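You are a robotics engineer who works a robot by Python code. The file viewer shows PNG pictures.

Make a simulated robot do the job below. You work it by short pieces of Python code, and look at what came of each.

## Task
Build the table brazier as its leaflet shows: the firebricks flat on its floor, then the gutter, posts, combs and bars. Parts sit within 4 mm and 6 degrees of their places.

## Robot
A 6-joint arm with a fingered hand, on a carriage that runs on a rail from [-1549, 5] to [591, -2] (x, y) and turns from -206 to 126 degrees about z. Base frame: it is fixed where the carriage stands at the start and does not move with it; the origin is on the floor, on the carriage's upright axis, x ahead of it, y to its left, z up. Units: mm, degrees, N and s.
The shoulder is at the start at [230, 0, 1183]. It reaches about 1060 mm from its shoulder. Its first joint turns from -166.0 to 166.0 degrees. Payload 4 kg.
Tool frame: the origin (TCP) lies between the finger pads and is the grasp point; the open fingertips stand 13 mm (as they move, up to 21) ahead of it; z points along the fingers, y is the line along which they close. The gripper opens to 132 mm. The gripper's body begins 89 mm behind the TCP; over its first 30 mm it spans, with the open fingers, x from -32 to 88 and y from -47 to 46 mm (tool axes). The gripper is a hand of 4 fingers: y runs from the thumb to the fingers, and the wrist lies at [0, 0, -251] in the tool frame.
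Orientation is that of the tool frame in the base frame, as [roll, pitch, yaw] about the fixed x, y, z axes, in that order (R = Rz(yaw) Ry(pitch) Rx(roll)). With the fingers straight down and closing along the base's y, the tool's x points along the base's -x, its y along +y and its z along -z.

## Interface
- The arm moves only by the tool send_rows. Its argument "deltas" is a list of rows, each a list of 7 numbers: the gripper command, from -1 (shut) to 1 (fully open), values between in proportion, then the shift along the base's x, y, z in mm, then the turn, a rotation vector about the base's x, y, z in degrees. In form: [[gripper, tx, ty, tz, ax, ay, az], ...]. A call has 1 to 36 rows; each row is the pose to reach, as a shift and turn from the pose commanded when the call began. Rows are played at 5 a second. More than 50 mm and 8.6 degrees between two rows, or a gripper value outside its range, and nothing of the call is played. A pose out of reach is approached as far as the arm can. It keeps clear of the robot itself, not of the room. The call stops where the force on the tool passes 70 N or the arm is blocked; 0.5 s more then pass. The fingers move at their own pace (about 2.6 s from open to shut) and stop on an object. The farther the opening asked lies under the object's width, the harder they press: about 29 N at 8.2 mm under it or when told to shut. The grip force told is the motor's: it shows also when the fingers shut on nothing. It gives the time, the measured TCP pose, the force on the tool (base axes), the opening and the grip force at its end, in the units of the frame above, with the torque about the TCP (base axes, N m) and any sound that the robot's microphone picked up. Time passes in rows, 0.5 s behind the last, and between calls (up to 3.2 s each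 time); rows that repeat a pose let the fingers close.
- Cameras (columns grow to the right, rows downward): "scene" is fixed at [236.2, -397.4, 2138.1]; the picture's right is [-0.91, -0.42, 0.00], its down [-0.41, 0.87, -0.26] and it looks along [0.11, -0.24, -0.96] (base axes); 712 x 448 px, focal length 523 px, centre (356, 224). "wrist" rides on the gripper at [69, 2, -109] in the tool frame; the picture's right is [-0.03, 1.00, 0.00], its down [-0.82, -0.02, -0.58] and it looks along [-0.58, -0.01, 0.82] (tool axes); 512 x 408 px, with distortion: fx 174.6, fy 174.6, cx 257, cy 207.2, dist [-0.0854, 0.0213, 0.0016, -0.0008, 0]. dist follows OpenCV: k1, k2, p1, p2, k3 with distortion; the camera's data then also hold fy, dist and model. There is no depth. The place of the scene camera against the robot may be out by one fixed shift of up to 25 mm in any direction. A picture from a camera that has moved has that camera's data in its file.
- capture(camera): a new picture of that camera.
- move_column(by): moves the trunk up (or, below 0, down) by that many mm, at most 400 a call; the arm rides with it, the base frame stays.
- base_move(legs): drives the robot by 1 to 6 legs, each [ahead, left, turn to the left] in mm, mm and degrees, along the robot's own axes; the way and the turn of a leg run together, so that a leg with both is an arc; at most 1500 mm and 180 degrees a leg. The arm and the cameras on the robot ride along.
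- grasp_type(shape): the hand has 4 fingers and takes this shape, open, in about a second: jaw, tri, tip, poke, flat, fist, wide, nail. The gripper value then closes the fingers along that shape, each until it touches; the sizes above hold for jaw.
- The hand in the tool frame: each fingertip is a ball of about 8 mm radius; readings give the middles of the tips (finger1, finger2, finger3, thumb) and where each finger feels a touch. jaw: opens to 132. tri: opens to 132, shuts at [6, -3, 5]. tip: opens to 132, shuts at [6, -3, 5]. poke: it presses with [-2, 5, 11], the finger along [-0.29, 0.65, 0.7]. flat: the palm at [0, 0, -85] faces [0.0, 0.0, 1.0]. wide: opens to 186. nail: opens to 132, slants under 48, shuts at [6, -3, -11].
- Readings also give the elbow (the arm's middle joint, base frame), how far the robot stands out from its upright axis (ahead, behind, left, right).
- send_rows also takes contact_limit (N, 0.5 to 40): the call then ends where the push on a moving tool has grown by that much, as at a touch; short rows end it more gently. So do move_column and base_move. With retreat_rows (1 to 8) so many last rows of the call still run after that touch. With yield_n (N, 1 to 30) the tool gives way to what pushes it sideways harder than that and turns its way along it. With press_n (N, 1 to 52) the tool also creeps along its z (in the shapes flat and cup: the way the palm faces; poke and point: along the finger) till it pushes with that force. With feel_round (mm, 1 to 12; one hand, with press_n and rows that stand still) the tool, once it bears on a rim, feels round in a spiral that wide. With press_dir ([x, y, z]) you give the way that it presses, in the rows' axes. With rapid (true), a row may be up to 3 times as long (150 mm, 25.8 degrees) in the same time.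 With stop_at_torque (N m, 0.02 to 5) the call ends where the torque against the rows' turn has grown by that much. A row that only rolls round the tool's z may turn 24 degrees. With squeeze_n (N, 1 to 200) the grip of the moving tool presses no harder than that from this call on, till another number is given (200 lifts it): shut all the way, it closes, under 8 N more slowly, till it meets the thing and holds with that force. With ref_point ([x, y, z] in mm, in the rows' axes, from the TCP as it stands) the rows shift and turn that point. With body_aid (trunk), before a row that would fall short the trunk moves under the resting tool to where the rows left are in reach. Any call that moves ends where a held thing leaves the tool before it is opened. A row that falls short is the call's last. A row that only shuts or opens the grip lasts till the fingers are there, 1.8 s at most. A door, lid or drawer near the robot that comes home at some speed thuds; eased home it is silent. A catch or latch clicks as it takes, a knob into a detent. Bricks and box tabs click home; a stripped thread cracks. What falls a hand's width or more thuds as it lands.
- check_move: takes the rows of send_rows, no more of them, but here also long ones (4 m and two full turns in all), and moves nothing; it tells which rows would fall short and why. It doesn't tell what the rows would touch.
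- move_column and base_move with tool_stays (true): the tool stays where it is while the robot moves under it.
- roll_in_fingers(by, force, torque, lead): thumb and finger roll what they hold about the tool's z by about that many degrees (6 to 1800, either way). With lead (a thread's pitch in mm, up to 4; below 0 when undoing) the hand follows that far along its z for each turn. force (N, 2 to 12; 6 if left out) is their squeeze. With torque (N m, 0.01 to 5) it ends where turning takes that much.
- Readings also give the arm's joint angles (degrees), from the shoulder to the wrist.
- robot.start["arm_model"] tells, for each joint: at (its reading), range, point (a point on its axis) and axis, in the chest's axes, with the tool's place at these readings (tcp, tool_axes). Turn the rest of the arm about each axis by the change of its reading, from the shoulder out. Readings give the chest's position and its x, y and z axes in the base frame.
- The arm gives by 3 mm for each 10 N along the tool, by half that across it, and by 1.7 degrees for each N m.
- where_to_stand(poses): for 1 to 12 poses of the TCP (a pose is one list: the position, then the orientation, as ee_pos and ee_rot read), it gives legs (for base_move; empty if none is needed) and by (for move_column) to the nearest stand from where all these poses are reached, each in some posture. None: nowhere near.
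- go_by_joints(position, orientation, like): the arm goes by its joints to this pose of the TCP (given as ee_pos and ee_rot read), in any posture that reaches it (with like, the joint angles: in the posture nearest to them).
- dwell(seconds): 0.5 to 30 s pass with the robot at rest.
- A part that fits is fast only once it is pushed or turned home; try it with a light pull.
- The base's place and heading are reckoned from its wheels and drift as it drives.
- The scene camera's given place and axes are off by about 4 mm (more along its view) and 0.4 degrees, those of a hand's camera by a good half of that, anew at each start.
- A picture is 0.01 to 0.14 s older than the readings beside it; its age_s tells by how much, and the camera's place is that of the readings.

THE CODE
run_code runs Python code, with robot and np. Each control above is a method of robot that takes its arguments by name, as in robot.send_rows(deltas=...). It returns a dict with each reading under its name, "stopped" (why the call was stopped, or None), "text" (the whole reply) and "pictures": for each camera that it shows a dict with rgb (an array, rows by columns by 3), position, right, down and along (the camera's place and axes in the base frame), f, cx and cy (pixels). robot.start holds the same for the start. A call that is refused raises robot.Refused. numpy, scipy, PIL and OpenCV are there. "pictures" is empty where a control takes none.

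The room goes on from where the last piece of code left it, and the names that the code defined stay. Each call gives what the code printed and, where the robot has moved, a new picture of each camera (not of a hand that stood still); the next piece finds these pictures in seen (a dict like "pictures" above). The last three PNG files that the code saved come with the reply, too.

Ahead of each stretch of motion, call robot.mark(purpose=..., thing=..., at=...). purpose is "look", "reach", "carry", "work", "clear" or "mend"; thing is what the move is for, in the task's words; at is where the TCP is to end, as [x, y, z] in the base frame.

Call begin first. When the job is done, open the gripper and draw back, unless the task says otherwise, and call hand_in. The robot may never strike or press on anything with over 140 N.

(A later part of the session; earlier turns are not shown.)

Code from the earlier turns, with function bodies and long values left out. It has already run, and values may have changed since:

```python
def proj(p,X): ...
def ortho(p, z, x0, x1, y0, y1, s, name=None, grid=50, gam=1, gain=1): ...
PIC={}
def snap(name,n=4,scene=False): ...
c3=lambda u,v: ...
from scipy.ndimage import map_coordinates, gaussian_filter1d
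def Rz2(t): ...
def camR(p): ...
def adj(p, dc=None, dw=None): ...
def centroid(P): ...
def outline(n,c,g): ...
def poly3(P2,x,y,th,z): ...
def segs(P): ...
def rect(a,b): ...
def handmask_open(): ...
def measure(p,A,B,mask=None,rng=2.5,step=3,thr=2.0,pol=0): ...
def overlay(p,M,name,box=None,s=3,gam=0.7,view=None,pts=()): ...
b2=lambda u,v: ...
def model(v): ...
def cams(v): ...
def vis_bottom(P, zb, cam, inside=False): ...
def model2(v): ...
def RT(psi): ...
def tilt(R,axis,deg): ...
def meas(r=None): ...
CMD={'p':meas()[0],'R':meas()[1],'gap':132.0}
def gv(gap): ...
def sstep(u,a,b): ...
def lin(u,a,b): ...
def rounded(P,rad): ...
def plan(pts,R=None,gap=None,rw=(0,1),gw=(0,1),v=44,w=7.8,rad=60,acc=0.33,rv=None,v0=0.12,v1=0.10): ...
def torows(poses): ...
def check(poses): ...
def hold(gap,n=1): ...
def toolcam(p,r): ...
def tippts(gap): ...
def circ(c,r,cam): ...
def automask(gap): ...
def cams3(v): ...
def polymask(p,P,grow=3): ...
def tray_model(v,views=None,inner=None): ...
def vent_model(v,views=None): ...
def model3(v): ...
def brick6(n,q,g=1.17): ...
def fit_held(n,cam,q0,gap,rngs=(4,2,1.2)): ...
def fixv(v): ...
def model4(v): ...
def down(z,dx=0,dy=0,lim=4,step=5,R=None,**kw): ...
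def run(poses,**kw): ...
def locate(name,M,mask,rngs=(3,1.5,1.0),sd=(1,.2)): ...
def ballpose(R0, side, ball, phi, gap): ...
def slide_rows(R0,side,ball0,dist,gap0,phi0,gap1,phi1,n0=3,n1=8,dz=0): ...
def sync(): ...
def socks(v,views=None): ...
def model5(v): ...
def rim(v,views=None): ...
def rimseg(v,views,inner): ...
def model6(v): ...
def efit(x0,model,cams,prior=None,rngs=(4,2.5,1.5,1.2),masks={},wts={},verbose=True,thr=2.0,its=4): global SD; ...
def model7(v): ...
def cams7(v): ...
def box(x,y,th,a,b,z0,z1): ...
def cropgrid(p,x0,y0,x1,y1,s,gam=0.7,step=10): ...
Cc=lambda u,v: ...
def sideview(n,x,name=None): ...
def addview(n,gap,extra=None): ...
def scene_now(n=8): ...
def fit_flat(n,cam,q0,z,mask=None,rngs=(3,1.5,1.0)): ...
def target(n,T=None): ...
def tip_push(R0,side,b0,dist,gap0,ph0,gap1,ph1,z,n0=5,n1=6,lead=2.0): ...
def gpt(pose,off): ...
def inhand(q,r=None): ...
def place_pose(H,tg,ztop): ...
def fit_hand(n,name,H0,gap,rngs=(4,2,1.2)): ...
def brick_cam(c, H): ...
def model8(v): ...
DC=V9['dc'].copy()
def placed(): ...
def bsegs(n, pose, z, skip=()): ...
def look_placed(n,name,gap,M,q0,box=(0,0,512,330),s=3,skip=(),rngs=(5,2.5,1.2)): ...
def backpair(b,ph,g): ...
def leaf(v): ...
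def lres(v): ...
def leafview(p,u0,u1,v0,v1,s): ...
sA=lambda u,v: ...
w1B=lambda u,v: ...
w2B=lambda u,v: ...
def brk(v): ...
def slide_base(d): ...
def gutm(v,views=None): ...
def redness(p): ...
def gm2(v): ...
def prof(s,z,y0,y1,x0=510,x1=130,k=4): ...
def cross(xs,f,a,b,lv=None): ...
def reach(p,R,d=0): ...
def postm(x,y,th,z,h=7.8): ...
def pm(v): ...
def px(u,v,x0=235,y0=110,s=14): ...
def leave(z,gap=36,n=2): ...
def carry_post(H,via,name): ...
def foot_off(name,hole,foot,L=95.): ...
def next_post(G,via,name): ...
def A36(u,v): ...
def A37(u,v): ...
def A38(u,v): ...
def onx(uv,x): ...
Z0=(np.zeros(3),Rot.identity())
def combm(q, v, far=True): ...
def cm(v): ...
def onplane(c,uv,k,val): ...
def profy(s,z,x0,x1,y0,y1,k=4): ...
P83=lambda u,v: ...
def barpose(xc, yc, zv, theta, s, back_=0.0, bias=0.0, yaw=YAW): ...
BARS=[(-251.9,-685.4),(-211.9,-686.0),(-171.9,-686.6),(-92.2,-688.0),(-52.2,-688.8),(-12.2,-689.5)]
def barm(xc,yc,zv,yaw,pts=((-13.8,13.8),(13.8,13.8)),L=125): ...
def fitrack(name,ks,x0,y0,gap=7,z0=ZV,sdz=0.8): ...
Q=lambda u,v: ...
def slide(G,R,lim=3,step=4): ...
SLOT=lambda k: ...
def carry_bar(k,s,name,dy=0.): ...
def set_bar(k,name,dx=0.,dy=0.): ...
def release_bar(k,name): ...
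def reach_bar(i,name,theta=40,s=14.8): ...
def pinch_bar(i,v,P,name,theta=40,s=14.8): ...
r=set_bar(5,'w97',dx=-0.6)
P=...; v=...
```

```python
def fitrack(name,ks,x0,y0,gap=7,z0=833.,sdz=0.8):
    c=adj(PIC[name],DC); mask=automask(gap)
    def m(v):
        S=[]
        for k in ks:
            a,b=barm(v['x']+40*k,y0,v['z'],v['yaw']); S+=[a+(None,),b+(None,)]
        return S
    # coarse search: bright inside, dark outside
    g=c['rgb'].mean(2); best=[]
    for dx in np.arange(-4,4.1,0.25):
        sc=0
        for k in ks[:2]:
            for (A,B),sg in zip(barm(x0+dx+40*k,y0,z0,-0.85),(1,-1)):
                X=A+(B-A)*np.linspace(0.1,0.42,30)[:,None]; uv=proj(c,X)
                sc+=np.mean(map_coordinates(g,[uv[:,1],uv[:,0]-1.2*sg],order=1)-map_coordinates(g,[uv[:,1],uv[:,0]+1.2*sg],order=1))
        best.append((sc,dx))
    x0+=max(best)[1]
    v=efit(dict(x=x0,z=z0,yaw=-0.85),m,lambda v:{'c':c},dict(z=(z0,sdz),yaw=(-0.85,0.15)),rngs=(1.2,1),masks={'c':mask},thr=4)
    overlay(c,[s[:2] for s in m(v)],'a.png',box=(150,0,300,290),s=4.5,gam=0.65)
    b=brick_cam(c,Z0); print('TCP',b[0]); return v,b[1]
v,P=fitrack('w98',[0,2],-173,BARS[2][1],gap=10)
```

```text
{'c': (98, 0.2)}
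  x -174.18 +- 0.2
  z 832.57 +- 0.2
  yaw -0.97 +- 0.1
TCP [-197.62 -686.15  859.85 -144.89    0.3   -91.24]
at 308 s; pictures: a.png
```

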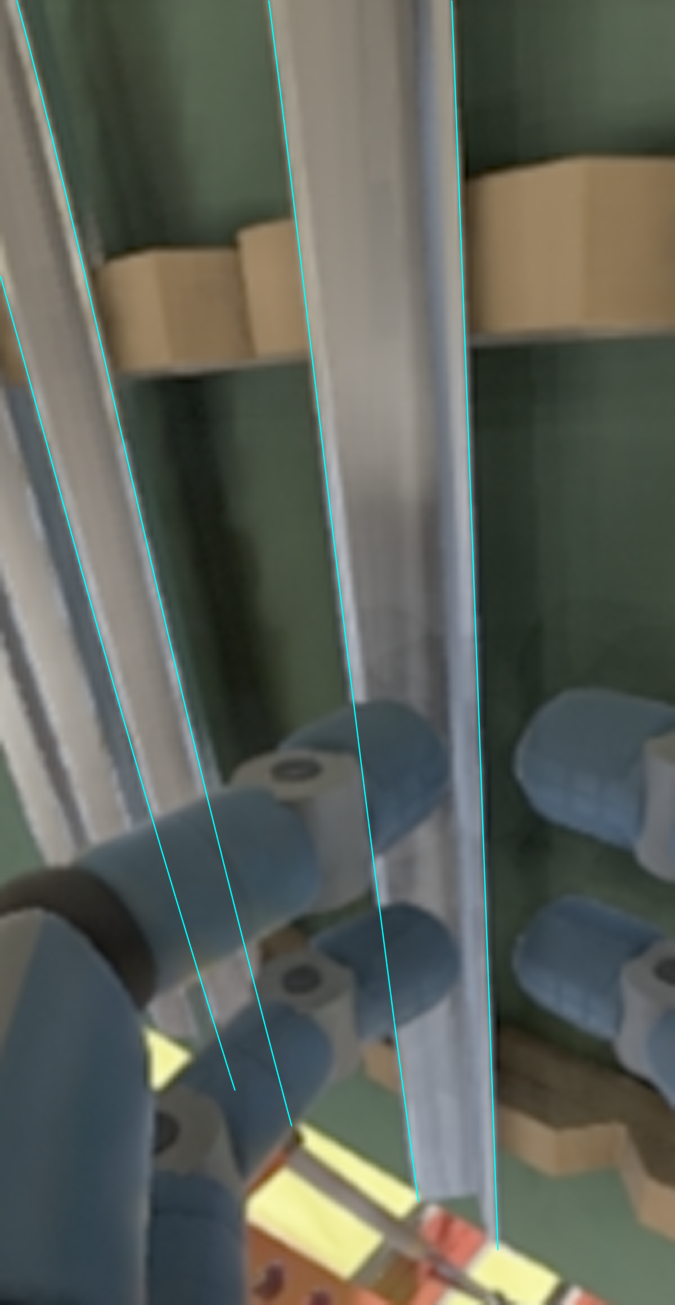

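```python
r=pinch_bar(2,v,P,'w99',theta=35,s=15.3)
if r: r=carry_bar(4,15.3,'w100')
```

```text
time: 308.9 | ee_pos: [-186.3, -685.7, 848.4] | ee_rot: [-144.8, 0.2, -91.1] | wrist_force: [0.0, -1.4, -0.2] | wrist_torque: [-0.03, -0.02, 0.02] | finger_gap: 9.3 | grip_force: 0.0 | joint angles: [67.8, 56.7, 0.0, 76.4, 21.3, 76.8, 27.8] | joints allow a turn about the tool's z of: [140.0, -200.0] | robot x, y, heading: [134.1, -0.1, -75.1]
   cmd [-186.38 -686.85  849.48] off [ 0.08  1.15 -1.08] tips [[17.7, 12.2, 5.0], [-17.6, 12.2, 5.6], [-17.8, -12.6, 4.1], [17.9, -12.8, 5.3]]
time: 310.0 | ee_pos: [-185.9, -685.8, 848.8] | ee_rot: [-144.7, 0.2, -91.1] | wrist_force: [2.8, -0.6, 0.7] | mean force: [0.36, 0.03, 0.59] | wrist_torque: [-0.07, -0.01, 0.05] | finger_gap: 0.0 | grip_force: 13.9 | touch: [[18.4, 0.9, 3.8], [-17.6, 1.7, 3.7], [-17.7, -0.7, 4.8], [17.6, -0.4, 5.3]] | joint angles: [67.8, 56.7, 0.0, 76.5, 21.4, 76.9, 27.8] | joints allow a turn about the tool's z of: [140.0, -200.0] | robot x, y, heading: [134.1, -0.1, -75.1]
   cmd [-186.38 -686.85  849.48] off [ 0.48  1.05 -0.68] tips [[18.0, 7.0, 4.9], [-17.9, 6.9, 4.5], [-17.6, -6.3, 4.0], [17.7, -6.0, 4.7]]
[[18.4, 0.9, 3.8], [-17.6, 1.7, 3.7], [-17.7, -0.7, 4.8], [17.6, -0.4, 5.3]] [[18.0, 7.0, 4.9], [-17.9, 6.9, 4.5], [-17.6, -6.3, 4.0], [17.7, -6.0, 4.7]]
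[-187.  855.] [-187.  866.] [-186.  883.] [-180.  904.] [-163.  927.] [-133.  944.] [-98. 957.] [-63. 969.] [-28. 981.] [  7. 994.] [  43. 1005.] [  79. 1013.] [ 116. 1016.] [ 153. 1017.] [ 188. 1018.] [ 218. 1018.] [ 244. 1018.] [ 266. 1016.] [ 284. 1012.] [ 296. 1005.] [303. 998.] [306. 993.] 22 rows: every row is in reach
fingertips at the last pose, as now bent (base frame): [[304.0, -710.0, 984.0], [304.0, -674.0, 984.0], [313.0, -674.0, 994.0], [313.0, -710.0, 993.0]]
time: 314.9 | ee_pos: [305.4, -692.5, 993.8] | ee_rot: [-136.7, 0.3, -90.0] | wrist_force: [-0.3, -0.6, -1.6] | wrist_torque: [0.0, 0.03, 0.0] | finger_gap: 0.0 | grip_force: 13.8 | touch: [[17.7, 3.0, 5.7], [-17.6, 0.7, 3.6], [-18.5, 0.4, 4.4], [18.6, 0.3, 4.5]] | joint angles: [25.1, 20.2, 0.0, 126.4, 53.4, 57.3, 40.4] | joints allow a turn about the tool's z of: [130.0, -210.0] | robot x, y, heading: [134.1, -0.1, -75.1]
   cmd [ 305.61 -692.13  993.43] off [-0.21 -0.37  0.37] tips [[18.0, 7.0, 4.9], [-17.6, 6.2, 4.0], [-17.6, -6.3, 4.0], [18.1, -4.7, 4.4]]
[[18.0, 7.0, 4.9], [-17.6, 6.2, 4.0], [-17.6, -6.3, 4.0], [18.1, -4.7, 4.4]]
at 315 s; pictures: scene, wrist, a.png
```

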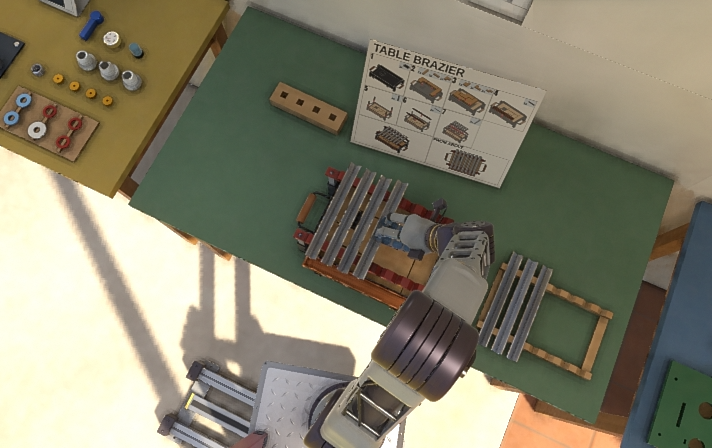

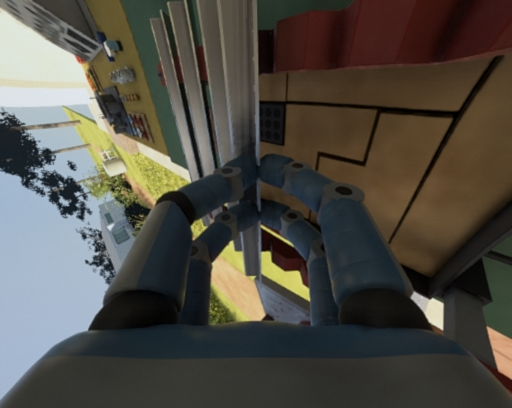

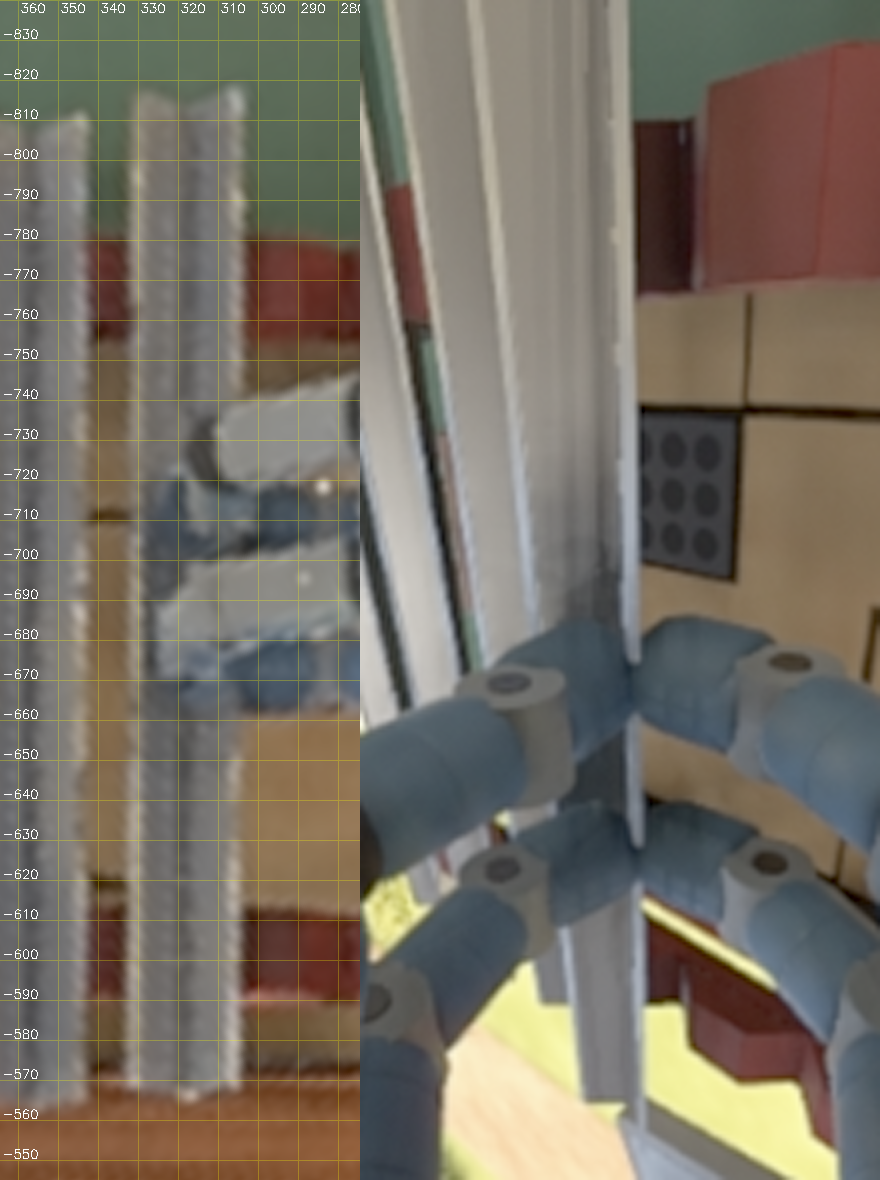

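```python
r=set_bar(4,'w101',dx=0.0,dy=0.6)
if r:
    release_bar(4,'w101'); v,P=reach_bar(3,'w102',theta=35,s=15.3)
```

```text
time: 316.8 | ee_pos: [305.7, -691.2, 976.3] | ee_rot: [-136.7, 0.1, -90.1] | wrist_force: [0.7, -0.8, 1.0] | wrist_torque: [-0.05, 0.02, 0.03] | finger_gap: 0.0 | grip_force: 13.9 | touch: [[17.9, 0.8, 3.8], [-17.7, 0.3, 4.5], [-18.0, -0.7, 3.7], [17.8, -1.2, 5.2]] | joint angles: [25.2, 22.0, 0.0, 127.0, 54.7, 55.8, 37.8] | joints allow a turn about the tool's z of: [130.0, -210.0] | robot x, y, heading: [134.1, -0.1, -75.1] | stopped in row 7: the force on the tool changed by as much as was asked; the commanded pose now lies on the row's line, as far along as the tool got
   cmd [ 305.61 -691.53  976.6 ] gap 0.0
time: 318.2 | ee_pos: [305.5, -691.2, 976.5] | ee_rot: [-136.6, 0.3, -90.3] | wrist_force: [-0.3, -0.7, 0.3] | mean force: [0.49, 0.05, -0.19] | wrist_torque: [-0.04, -0.05, -0.01] | finger_gap: 10.1 | grip_force: 0.0 | joint angles: [25.2, 22.0, 0.0, 127.0, 54.6, 55.9, 38.0] | joints allow a turn about the tool's z of: [130.0, -210.0] | robot x, y, heading: [134.1, -0.1, -75.1]
   cmd [ 305.61 -691.53  976.6 ] off [-0.11  0.33 -0.1 ] tips [[18.3, 13.1, 5.0], [-18.2, 12.7, 5.3], [-17.7, -13.1, 4.8], [18.0, -13.1, 4.9]]
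[297. 985.] [275. 999.] [ 238. 1009.] [ 196. 1011.] [ 153. 1011.] [ 110. 1010.] [  68. 1006.] [  25. 1002.] [-17. 997.] [-60. 993.] [-101.  984.] [-128.  952.] [-130.  915.] [-127.  887.] [-121.  869.] [-117.  861.] 16 rows: every row is in reach
fingertips at the last pose, as now bent (base frame): [[-125.0, -706.0, 850.0], [-125.0, -670.0, 850.0], [-103.0, -670.0, 865.0], [-104.0, -706.0, 865.0]]
time: 321.9 | ee_pos: [-117.1, -687.7, 861.0] | ee_rot: [-144.6, -0.1, -91.2] | wrist_force: [-0.2, 1.2, 0.4] | wrist_torque: [-0.03, 0.03, -0.01] | finger_gap: 10.2 | grip_force: 0.1 | joint angles: [63.9, 49.9, 0.0, 89.5, 24.5, 70.1, 27.6] | joints allow a turn about the tool's z of: [140.0, -200.0] | robot x, y, heading: [134.1, -0.1, -75.1]
   cmd [-117.07 -688.03  860.95] off [-0.03  0.33  0.05] tips [[18.3, 13.1, 5.0], [-18.2, 12.7, 5.3], [-17.7, -13.1, 4.8], [18.0, -13.1, 4.9]]
{'c': (143, 0.29)}
  x -93.7 +- 0.2
  z 834.22 +- 0.2
  yaw -0.86 +- 0.1
TCP [-117.11 -688.18  862.   -144.49   -0.03  -91.25]
at 322 s; pictures: scene, wrist, b.png, a.png
```

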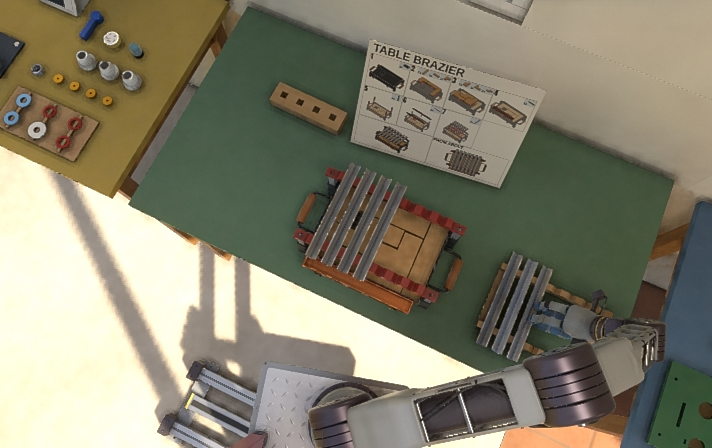

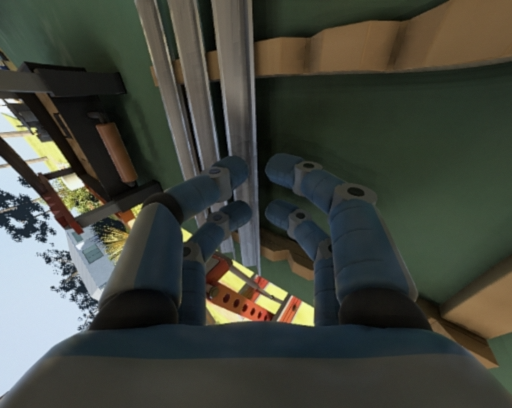

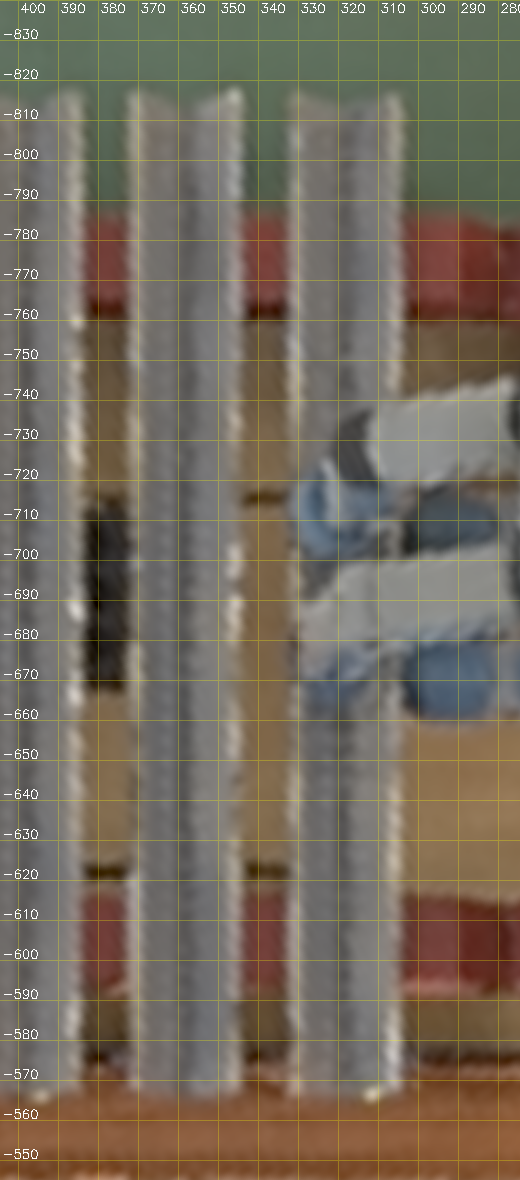

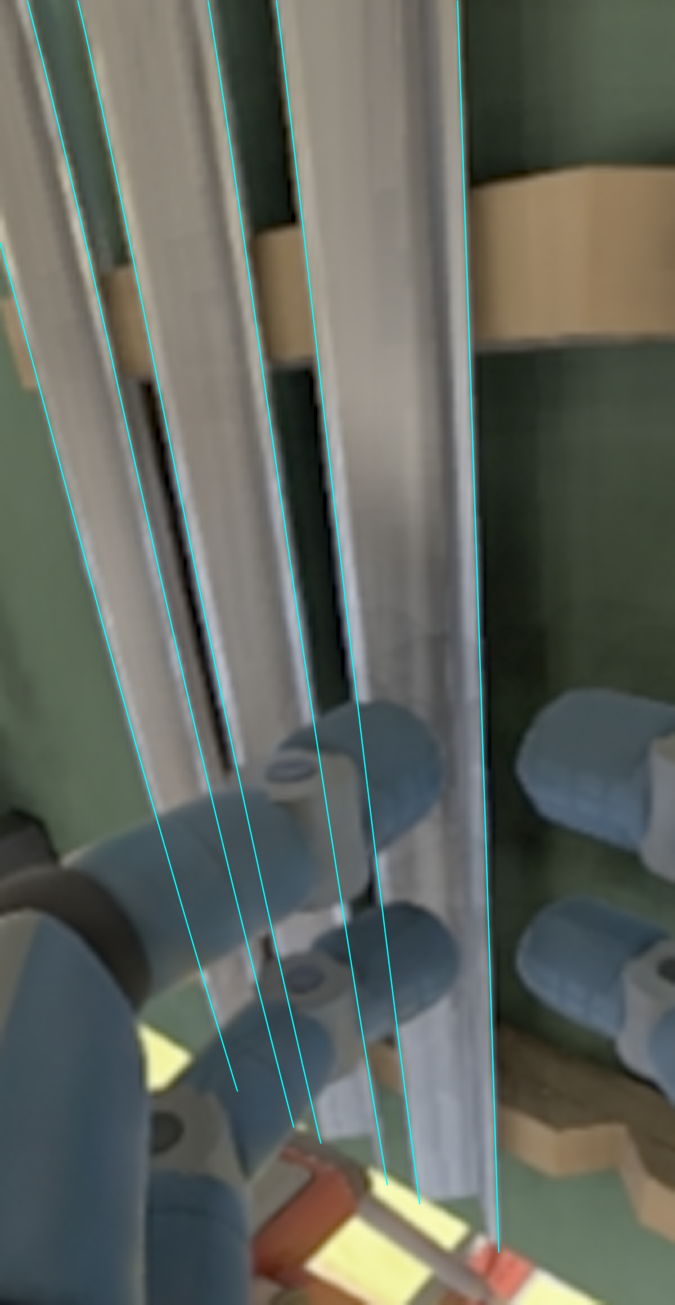

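```python
r=pinch_bar(3,v,P,'w103',theta=35,s=15.3)
if r: r=carry_bar(3,15.3,'w104')
```

```text
time: 323.1 | ee_pos: [-106.1, -688.2, 850.6] | ee_rot: [-144.6, -0.1, -91.1] | wrist_force: [-0.2, 0.6, -0.4] | wrist_torque: [-0.01, 0.01, 0.0] | finger_gap: 10.2 | grip_force: 0.0 | joint angles: [63.3, 50.2, 0.0, 91.3, 25.2, 68.1, 27.0] | joints allow a turn about the tool's z of: [140.0, -200.0] | robot x, y, heading: [134.1, -0.1, -75.1]
   cmd [-106.3  -688.25  850.06] off [0.2  0.05 0.54] tips [[18.3, 13.1, 5.0], [-18.2, 12.7, 5.3], [-17.7, -13.1, 4.8], [18.0, -13.1, 4.9]]
time: 324.2 | ee_pos: [-105.7, -688.2, 850.6] | ee_rot: [-144.6, -0.1, -91.1] | wrist_force: [0.6, 0.7, -0.8] | mean force: [0.1, 0.18, -0.11] | wrist_torque: [-0.01, -0.03, 0.01] | finger_gap: 0.0 | grip_force: 14.2 | touch: [[17.4, 1.0, 4.4], [-18.1, 1.5, 3.5], [-18.6, -2.0, 5.2], [17.9, -0.7, 4.6]] | joint angles: [63.3, 50.2, 0.0, 91.4, 25.2, 68.1, 27.0] | joints allow a turn about the tool's z of: [140.0, -200.0] | robot x, y, heading: [134.1, -0.1, -75.1]
   cmd [-106.3  -688.25  850.06] off [0.6  0.05 0.54] tips [[18.4, 5.9, 4.1], [-18.4, 6.8, 5.4], [-18.4, -6.4, 5.1], [17.2, -5.9, 3.6]]
[[17.4, 1.0, 4.4], [-18.1, 1.5, 3.5], [-18.6, -2.0, 5.2], [17.9, -0.7, 4.6]] [[18.4, 5.9, 4.1], [-18.4, 6.8, 5.4], [-18.4, -6.4, 5.1], [17.2, -5.9, 3.6]]
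[-106.  855.] [-107.  867.] [-107.  884.] [-107.  907.] [-107.  937.] [-103.  971.] [-77. 998.] [ -41. 1006.] [  -3. 1009.] [  34. 1013.] [  72. 1015.] [ 110. 1017.] [ 145. 1017.] [ 176. 1018.] [ 203. 1018.] [ 225. 1017.] [ 243. 1012.] [ 256. 1006.] [263. 998.] [266. 993.] 20 rows: every row is in reach
fingertips at the last pose, as now bent (base frame): [[264.0, -710.0, 987.0], [265.0, -674.0, 986.0], [273.0, -674.0, 994.0], [273.0, -710.0, 995.0]]
time: 328.6 | ee_pos: [265.2, -691.6, 992.7] | ee_rot: [-137.1, 0.0, -90.2] | wrist_force: [0.2, 1.0, -1.5] | wrist_torque: [-0.02, 0.01, 0.0] | finger_gap: 0.0 | grip_force: 14.2 | touch: [[17.7, 1.2, 4.2], [-17.7, 0.7, 3.9], [-18.1, -1.2, 4.0], [18.5, -0.7, 5.1]] | joint angles: [30.4, 20.8, 0.0, 125.0, 49.7, 59.8, 38.8] | joints allow a turn about the tool's z of: [130.0, -210.0] | robot x, y, heading: [134.1, -0.1, -75.1]
   cmd [ 265.61 -691.99  993.43] off [-0.41  0.39 -0.73] tips [[18.4, 5.9, 4.1], [-18.4, 6.8, 5.4], [-18.4, -6.4, 5.1], [17.2, -5.9, 3.6]]
[[18.4, 5.9, 4.1], [-18.4, 6.8, 5.4], [-18.4, -6.4, 5.1], [17.2, -5.9, 3.6]]
at 329 s; pictures: scene, wrist, a.png
```

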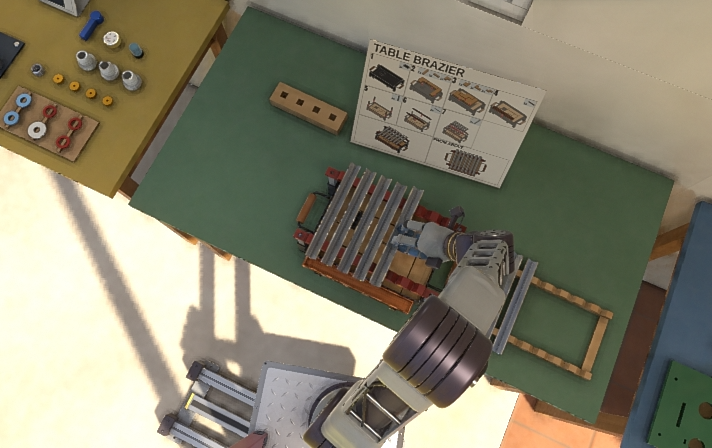

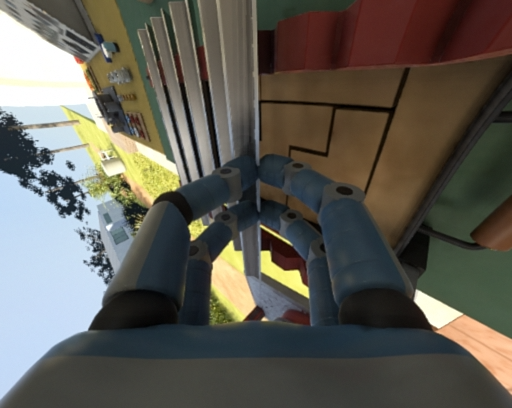

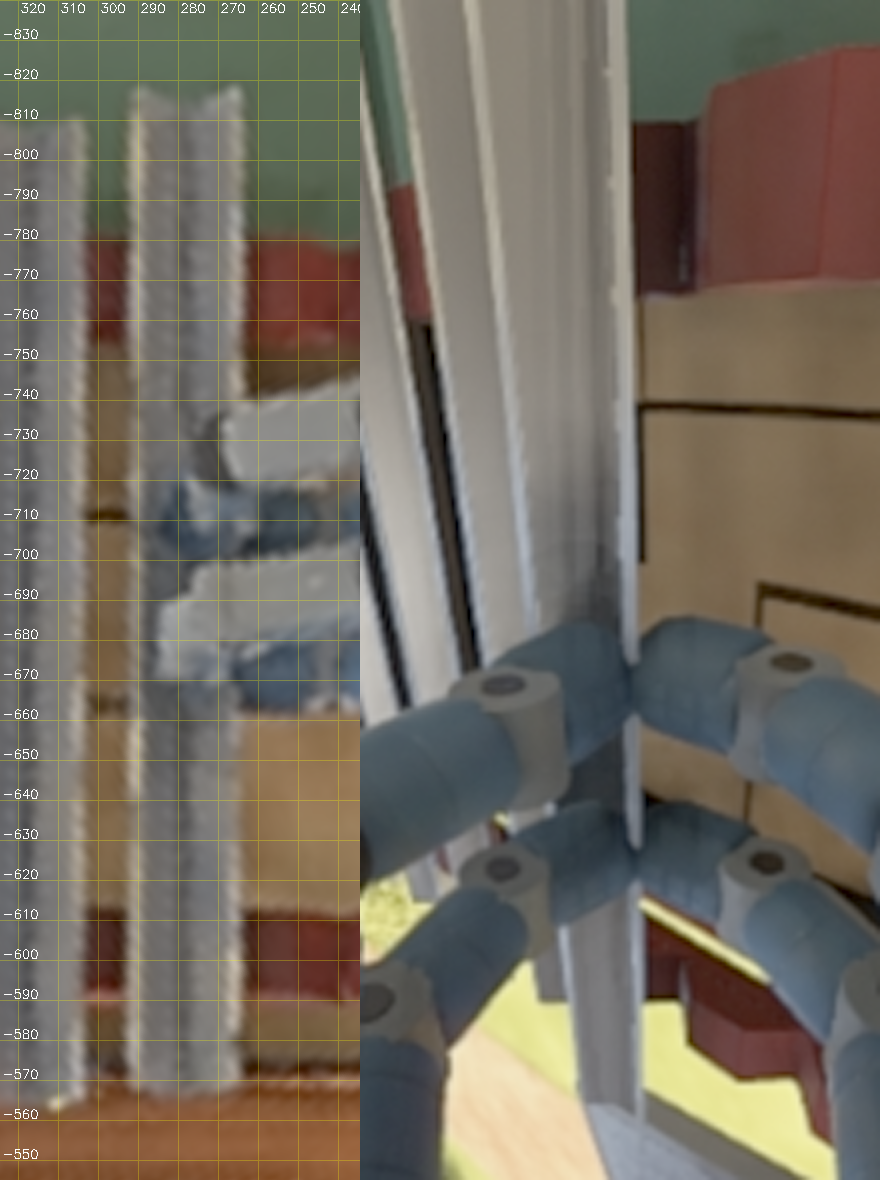

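```python
r=set_bar(3,'w105',dx=0.0,dy=1.0)
if r:
    release_bar(3,'w105'); v,P=reach_bar(4,'w106',theta=35,s=15.3)
```

```text
time: 330.6 | ee_pos: [264.9, -691.4, 975.2] | ee_rot: [-137.1, -0.1, -90.2] | wrist_force: [0.3, 0.2, -0.4] | wrist_torque: [-0.03, 0.01, 0.02] | finger_gap: 0.0 | grip_force: 14.5 | touch: [[18.3, 1.4, 3.5], [-18.0, 0.7, 4.0], [-18.0, -0.9, 5.4], [18.6, -1.0, 5.0]] | joint angles: [30.4, 22.7, 0.0, 125.7, 51.0, 58.1, 36.4] | joints allow a turn about the tool's z of: [130.0, -200.0] | robot x, y, heading: [134.1, -0.1, -75.1] | stopped in row 7: the force on the tool changed by as much as was asked; the commanded pose now lies on the row's line, as far along as the tool got
   cmd [ 265.61 -690.99  975.5 ] gap 0.0
time: 332.1 | ee_pos: [264.6, -691.4, 975.4] | ee_rot: [-137.1, 0.0, -90.2] | wrist_force: [0.7, -0.4, -0.5] | mean force: [-0.05, 0.05, -0.14] | wrist_torque: [0.01, 0.0, 0.02] | finger_gap: 10.6 | grip_force: 0.0 | joint angles: [30.4, 22.7, 0.0, 125.7, 50.9, 58.2, 36.5] | joints allow a turn about the tool's z of: [130.0, -200.0] | robot x, y, heading: [134.1, -0.1, -75.1]
   cmd [ 265.61 -690.99  975.5 ] off [-1.01 -0.41 -0.1 ] tips [[18.0, 13.7, 5.5], [-18.2, 11.5, 4.9], [-18.0, -12.9, 4.9], [18.1, -12.8, 5.0]]
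[257. 984.] [235. 998.] [ 197. 1009.] [ 154. 1011.] [ 111. 1009.] [  68. 1005.] [  25. 1000.] [-18. 994.] [-59. 985.] [-87. 954.] [-90. 916.] [-87. 887.] [-81. 869.] [-77. 861.] 14 rows: every row is in reach
fingertips at the last pose, as now bent (base frame): [[-85.0, -706.0, 850.0], [-84.0, -670.0, 850.0], [-63.0, -671.0, 865.0], [-64.0, -707.0, 865.0]]
time: 335.3 | ee_pos: [-78.3, -688.6, 860.3] | ee_rot: [-144.5, 0.1, -90.7] | wrist_force: [-0.4, -0.2, -0.1] | wrist_torque: [-0.01, 0.0, -0.02] | finger_gap: 8.5 | grip_force: 0.1 | joint angles: [61.4, 47.2, 0.0, 95.9, 26.3, 66.3, 27.4] | joints allow a turn about the tool's z of: [140.0, -200.0] | robot x, y, heading: [134.1, -0.1, -75.1]
   cmd [ -77.07 -688.83  860.95] off [-1.23  0.23 -0.65] tips [[18.0, 13.7, 5.5], [-17.7, 13.3, 5.8], [-18.1, -13.2, 6.0], [18.2, -13.0, 5.7]]
{'c': (101, 0.23)}
  x -53.06 +- 0.3
  z 834.49 +- 0.3
  yaw -0.81 +- 0.1
TCP [ -77.01 -687.79  862.06 -144.47    0.08  -90.97]
at 335 s; pictures: scene, wrist, b.png, a.png
```

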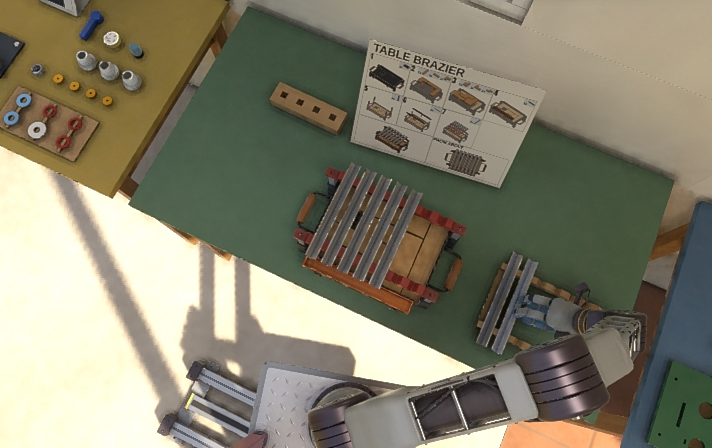

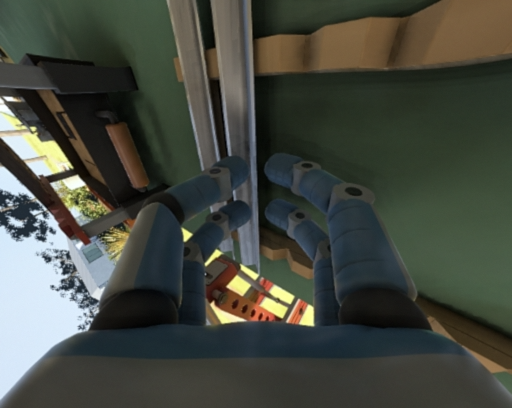

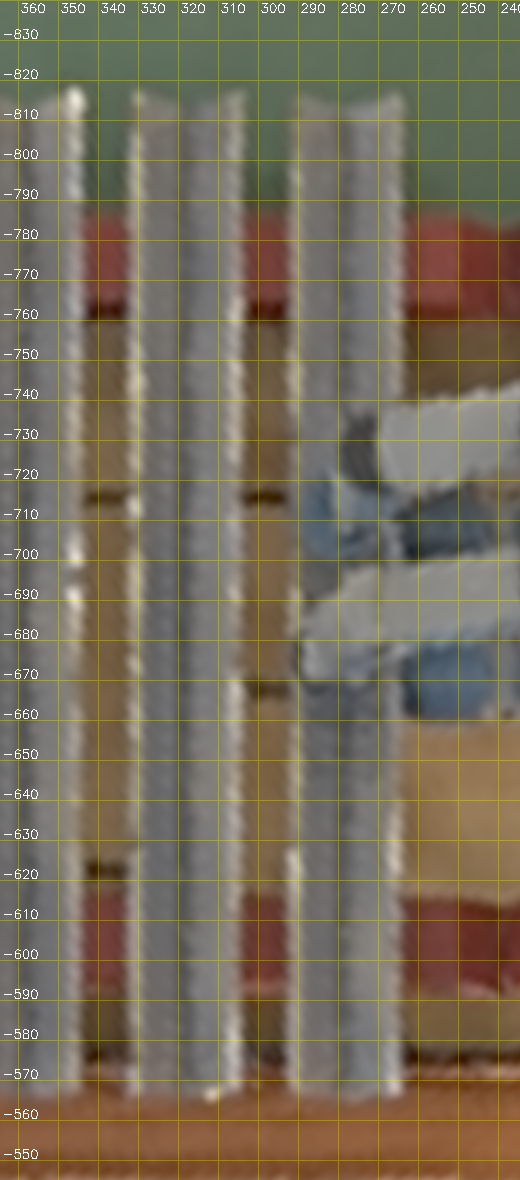

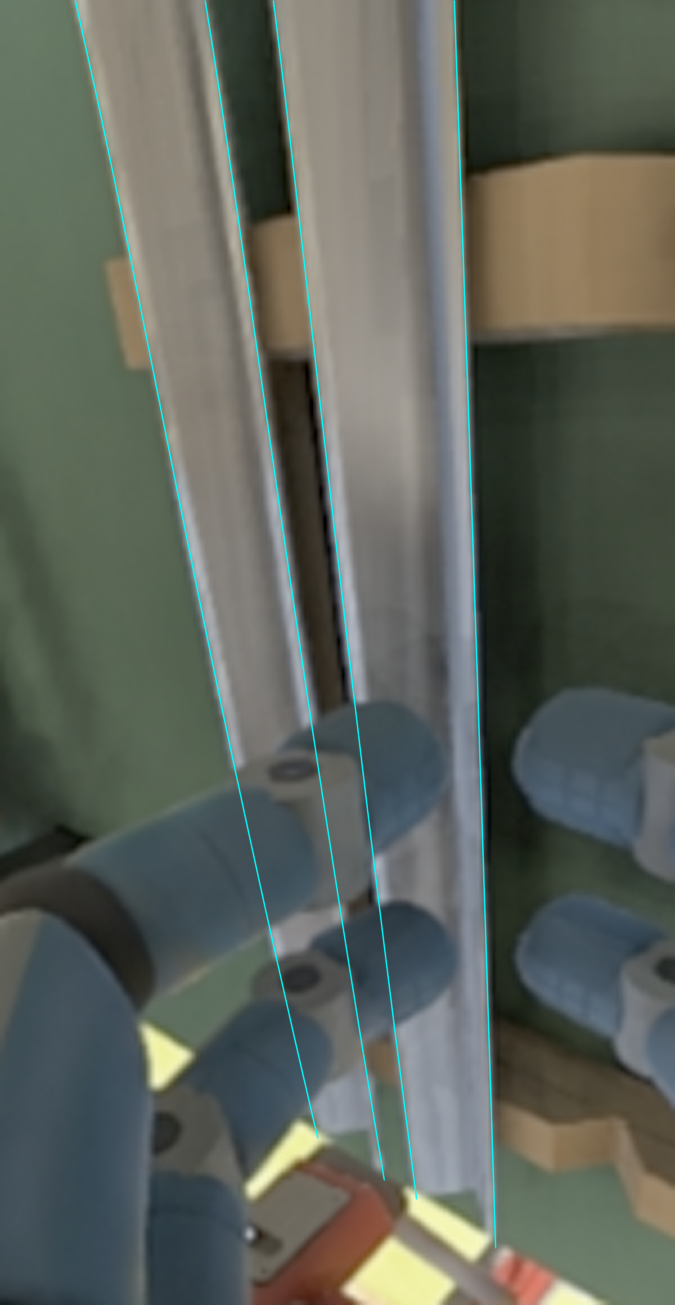

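```python
r=pinch_bar(4,v,P,'w107',theta=35,s=15.3)
if r: r=carry_bar(2,15.3,'w108',dy=0.6)
```

```text
time: 336.4 | ee_pos: [-66.9, -687.9, 850.4] | ee_rot: [-144.6, -0.1, -90.8] | wrist_force: [0.2, 0.0, -0.9] | wrist_torque: [0.03, -0.01, 0.01] | finger_gap: 8.5 | grip_force: 0.2 | joint angles: [60.6, 47.4, 0.0, 97.5, 27.1, 64.4, 27.0] | joints allow a turn about the tool's z of: [140.0, -200.0] | robot x, y, heading: [134.1, -0.1, -75.1]
   cmd [ -65.72 -689.05  850.3 ] off [-1.18  1.15  0.1 ] tips [[18.0, 13.7, 5.5], [-17.7, 13.3, 5.8], [-18.1, -13.2, 6.0], [18.2, -13.0, 5.7]]
time: 337.5 | ee_pos: [-66.8, -687.7, 850.4] | ee_rot: [-144.5, -0.1, -90.7] | wrist_force: [-0.7, 0.3, -0.7] | mean force: [-0.24, 0.17, 0.26] | wrist_torque: [-0.03, 0.01, 0.02] | finger_gap: 0.2 | grip_force: 14.2 | touch: [[17.9, 1.6, 4.2], [-17.7, 1.8, 4.4], [-17.2, -0.7, 5.0], [17.3, -1.3, 4.5]] | joint angles: [60.6, 47.4, 0.0, 97.5, 27.1, 64.4, 26.9] | joints allow a turn about the tool's z of: [140.0, -200.0] | robot x, y, heading: [134.1, -0.1, -75.1]
   cmd [ -65.72 -689.05  850.3 ] off [-1.08  1.35  0.1 ] tips [[17.4, 6.3, 3.7], [-17.7, 6.9, 4.8], [-17.9, -5.3, 4.0], [17.8, -5.4, 4.1]]
[[17.9, 1.6, 4.2], [-17.7, 1.8, 4.4], [-17.2, -0.7, 5.0], [17.3, -1.3, 4.5]] [[17.4, 6.3, 3.7], [-17.7, 6.9, 4.8], [-17.9, -5.3, 4.0], [17.8, -5.4, 4.1]]
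[-66. 856.] [-66. 867.] [-66. 884.] [-66. 907.] [-67. 936.] [-63. 970.] [-39. 998.] [  -3. 1008.] [  34. 1012.] [  71. 1015.] [ 106. 1017.] [ 137. 1018.] [ 163. 1018.] [ 186. 1016.] [ 203. 1012.] [ 216. 1005.] [223. 998.] [226. 993.] 18 rows: every row is in reach
fingertips at the last pose, as now bent (base frame): [[224.0, -709.0, 987.0], [225.0, -673.0, 986.0], [233.0, -673.0, 995.0], [233.0, -709.0, 995.0]]
time: 341.5 | ee_pos: [225.5, -690.7, 993.7] | ee_rot: [-136.7, 0.1, -89.9] | wrist_force: [-0.3, 0.0, -1.3] | wrist_torque: [0.03, 0.02, 0.01] | finger_gap: 0.2 | grip_force: 14.0 | touch: [[17.4, 1.7, 3.7], [-18.0, 1.6, 4.9], [-17.6, -1.1, 5.1], [18.1, -0.2, 4.2]] | joint angles: [35.4, 22.0, 0.0, 122.9, 46.3, 62.8, 37.3] | joints allow a turn about the tool's z of: [130.0, -210.0] | robot x, y, heading: [134.1, -0.1, -75.1]
   cmd [ 225.61 -691.25  993.43] off [-0.11  0.55  0.27] tips [[17.4, 6.3, 3.7], [-17.7, 6.9, 4.8], [-17.9, -5.3, 4.0], [17.8, -5.4, 4.1]]
[[17.4, 6.3, 3.7], [-17.7, 6.9, 4.8], [-17.9, -5.3, 4.0], [17.8, -5.4, 4.1]]
at 342 s; pictures: scene, wrist, a.png
```

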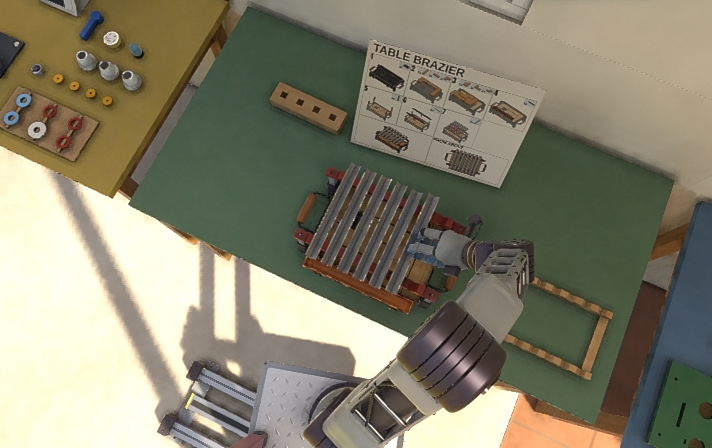

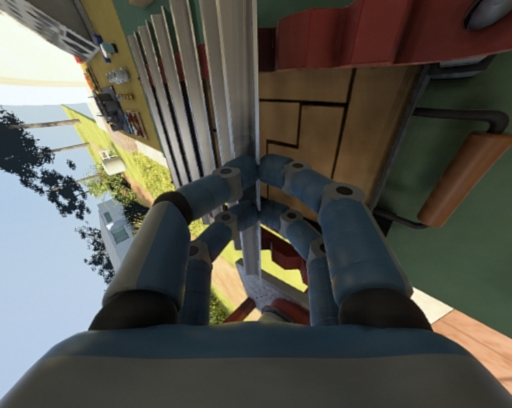

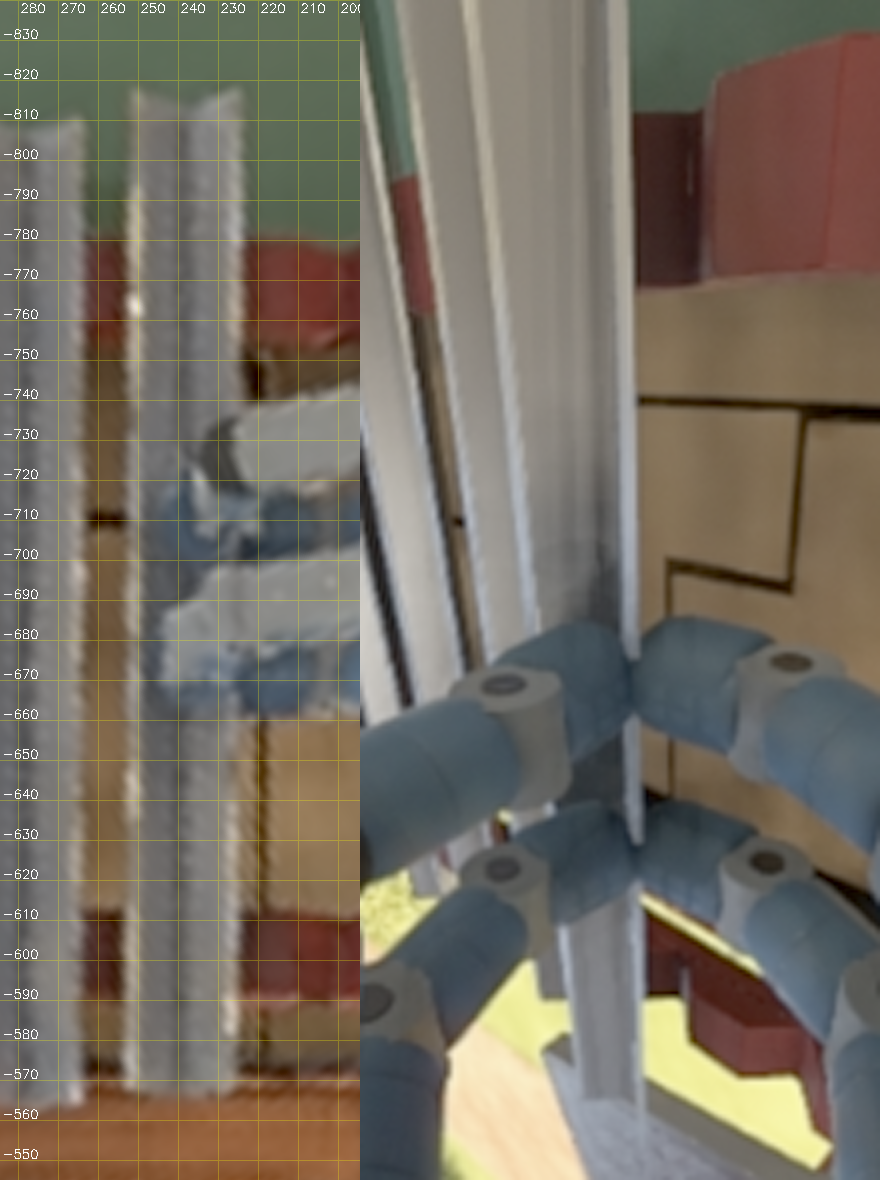

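```python
print(CMD)
print(BARS)
print([SLOT(k) for k in range(1,8)])
```

```text
{'p': array([ 225.61, -691.25,  993.43]), 'R': Rotation.from_matrix(array([[-0.01, -0.73,  0.68],
                            [-1.  ,  0.  , -0.  ],
                            [ 0.  , -0.68, -0.73]])), 'gap': 0.0}
[(-251.9, -685.4), (-211.9, -686.0), (-171.9, -686.6), (-92.2, -688.0), (-52.2, -688.8), (-12.2, -689.5)]
[(199.60000000000002, -691.7800000000001), (239.60000000000002, -691.9200000000001), (279.6, -692.0600000000001), (319.6, -692.2), (359.6, -692.34), (399.6, -692.48), (439.6, -692.62)]
at 342 s; pictures: none, as the robot has not moved
```

```python
r=set_bar(2,'w109',dx=-0.2,dy=0.6)
if r:
    release_bar(2,'w109')
    v,P=reach_bar(5,'w110',theta=35,s=15.3)
```

```text
time: 343.5 | ee_pos: [226.2, -689.2, 976.9] | ee_rot: [-136.7, 0.1, -90.0] | wrist_force: [-0.3, 0.7, -0.5] | wrist_torque: [-0.02, 0.01, 0.01] | finger_gap: 0.1 | grip_force: 13.9 | touch: [[18.1, 1.2, 4.5], [-18.0, 1.3, 4.4], [-17.9, -0.7, 5.1], [18.1, -0.2, 5.4]] | joint angles: [35.5, 23.9, 0.0, 123.6, 47.2, 61.1, 35.2] | joints allow a turn about the tool's z of: [130.0, -200.0] | robot x, y, heading: [134.1, -0.1, -75.1] | stopped in row 7: the force on the tool changed by as much as was asked; the commanded pose now lies on the row's line, as far along as the tool got
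   cmd [ 225.41 -690.65  977.2 ] gap 0.0
time: 345.0 | ee_pos: [226.2, -689.2, 977.1] | ee_rot: [-136.7, 0.1, -90.0] | wrist_force: [-0.2, 0.1, -0.4] | mean force: [-0.26, 0.1, 0.19] | wrist_torque: [0.04, 0.01, -0.01] | finger_gap: 8.8 | grip_force: 0.2 | joint angles: [35.5, 23.8, 0.0, 123.6, 47.2, 61.1, 35.2] | joints allow a turn about the tool's z of: [130.0, -200.0] | robot x, y, heading: [134.1, -0.1, -75.1]
   cmd [ 225.41 -690.65  977.2 ] off [ 0.79  1.45 -0.1 ] tips [[17.9, 11.9, 5.1], [-17.9, 12.4, 4.9], [-17.3, -12.1, 5.1], [17.8, -11.4, 5.2]]
[217. 986.] [ 195. 1001.] [ 156. 1011.] [ 112. 1009.] [  69. 1004.] [ 25. 997.] [-17. 987.] [-46. 956.] [-50. 917.] [-47. 888.] [-41. 869.] [-37. 861.] 12 rows: every row is in reach
fingertips at the last pose, as now bent (base frame): [[-44.0, -707.0, 849.0], [-45.0, -671.0, 848.0], [-24.0, -671.0, 863.0], [-25.0, -707.0, 863.0]]
time: 347.9 | ee_pos: [-37.0, -689.7, 858.9] | ee_rot: [-144.6, 0.2, -90.6] | wrist_force: [0.4, -0.8, 1.1] | wrist_torque: [0.01, 0.0, -0.04] | finger_gap: 9.9 | grip_force: 0.1 | joint angles: [58.4, 44.9, 0.0, 101.4, 28.6, 62.6, 27.5] | joints allow a turn about the tool's z of: [140.0, -200.0] | robot x, y, heading: [134.1, -0.1, -75.1]
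   cmd [ -37.07 -689.53  860.95] off [ 0.07 -0.17 -2.05] tips [[17.6, 12.5, 5.1], [-17.9, 12.4, 4.9], [-17.8, -12.3, 4.6], [17.7, -12.7, 5.4]]
{'c': (60, 0.11)}
  x -14.38 +- 0.4
  z 833.98 +- 0.5
  yaw -0.87 +- 0.1
TCP [ -37.71 -690.3   859.73 -144.58    0.25  -90.78]
at 348 s; pictures: scene, wrist, b.png, a.png
```

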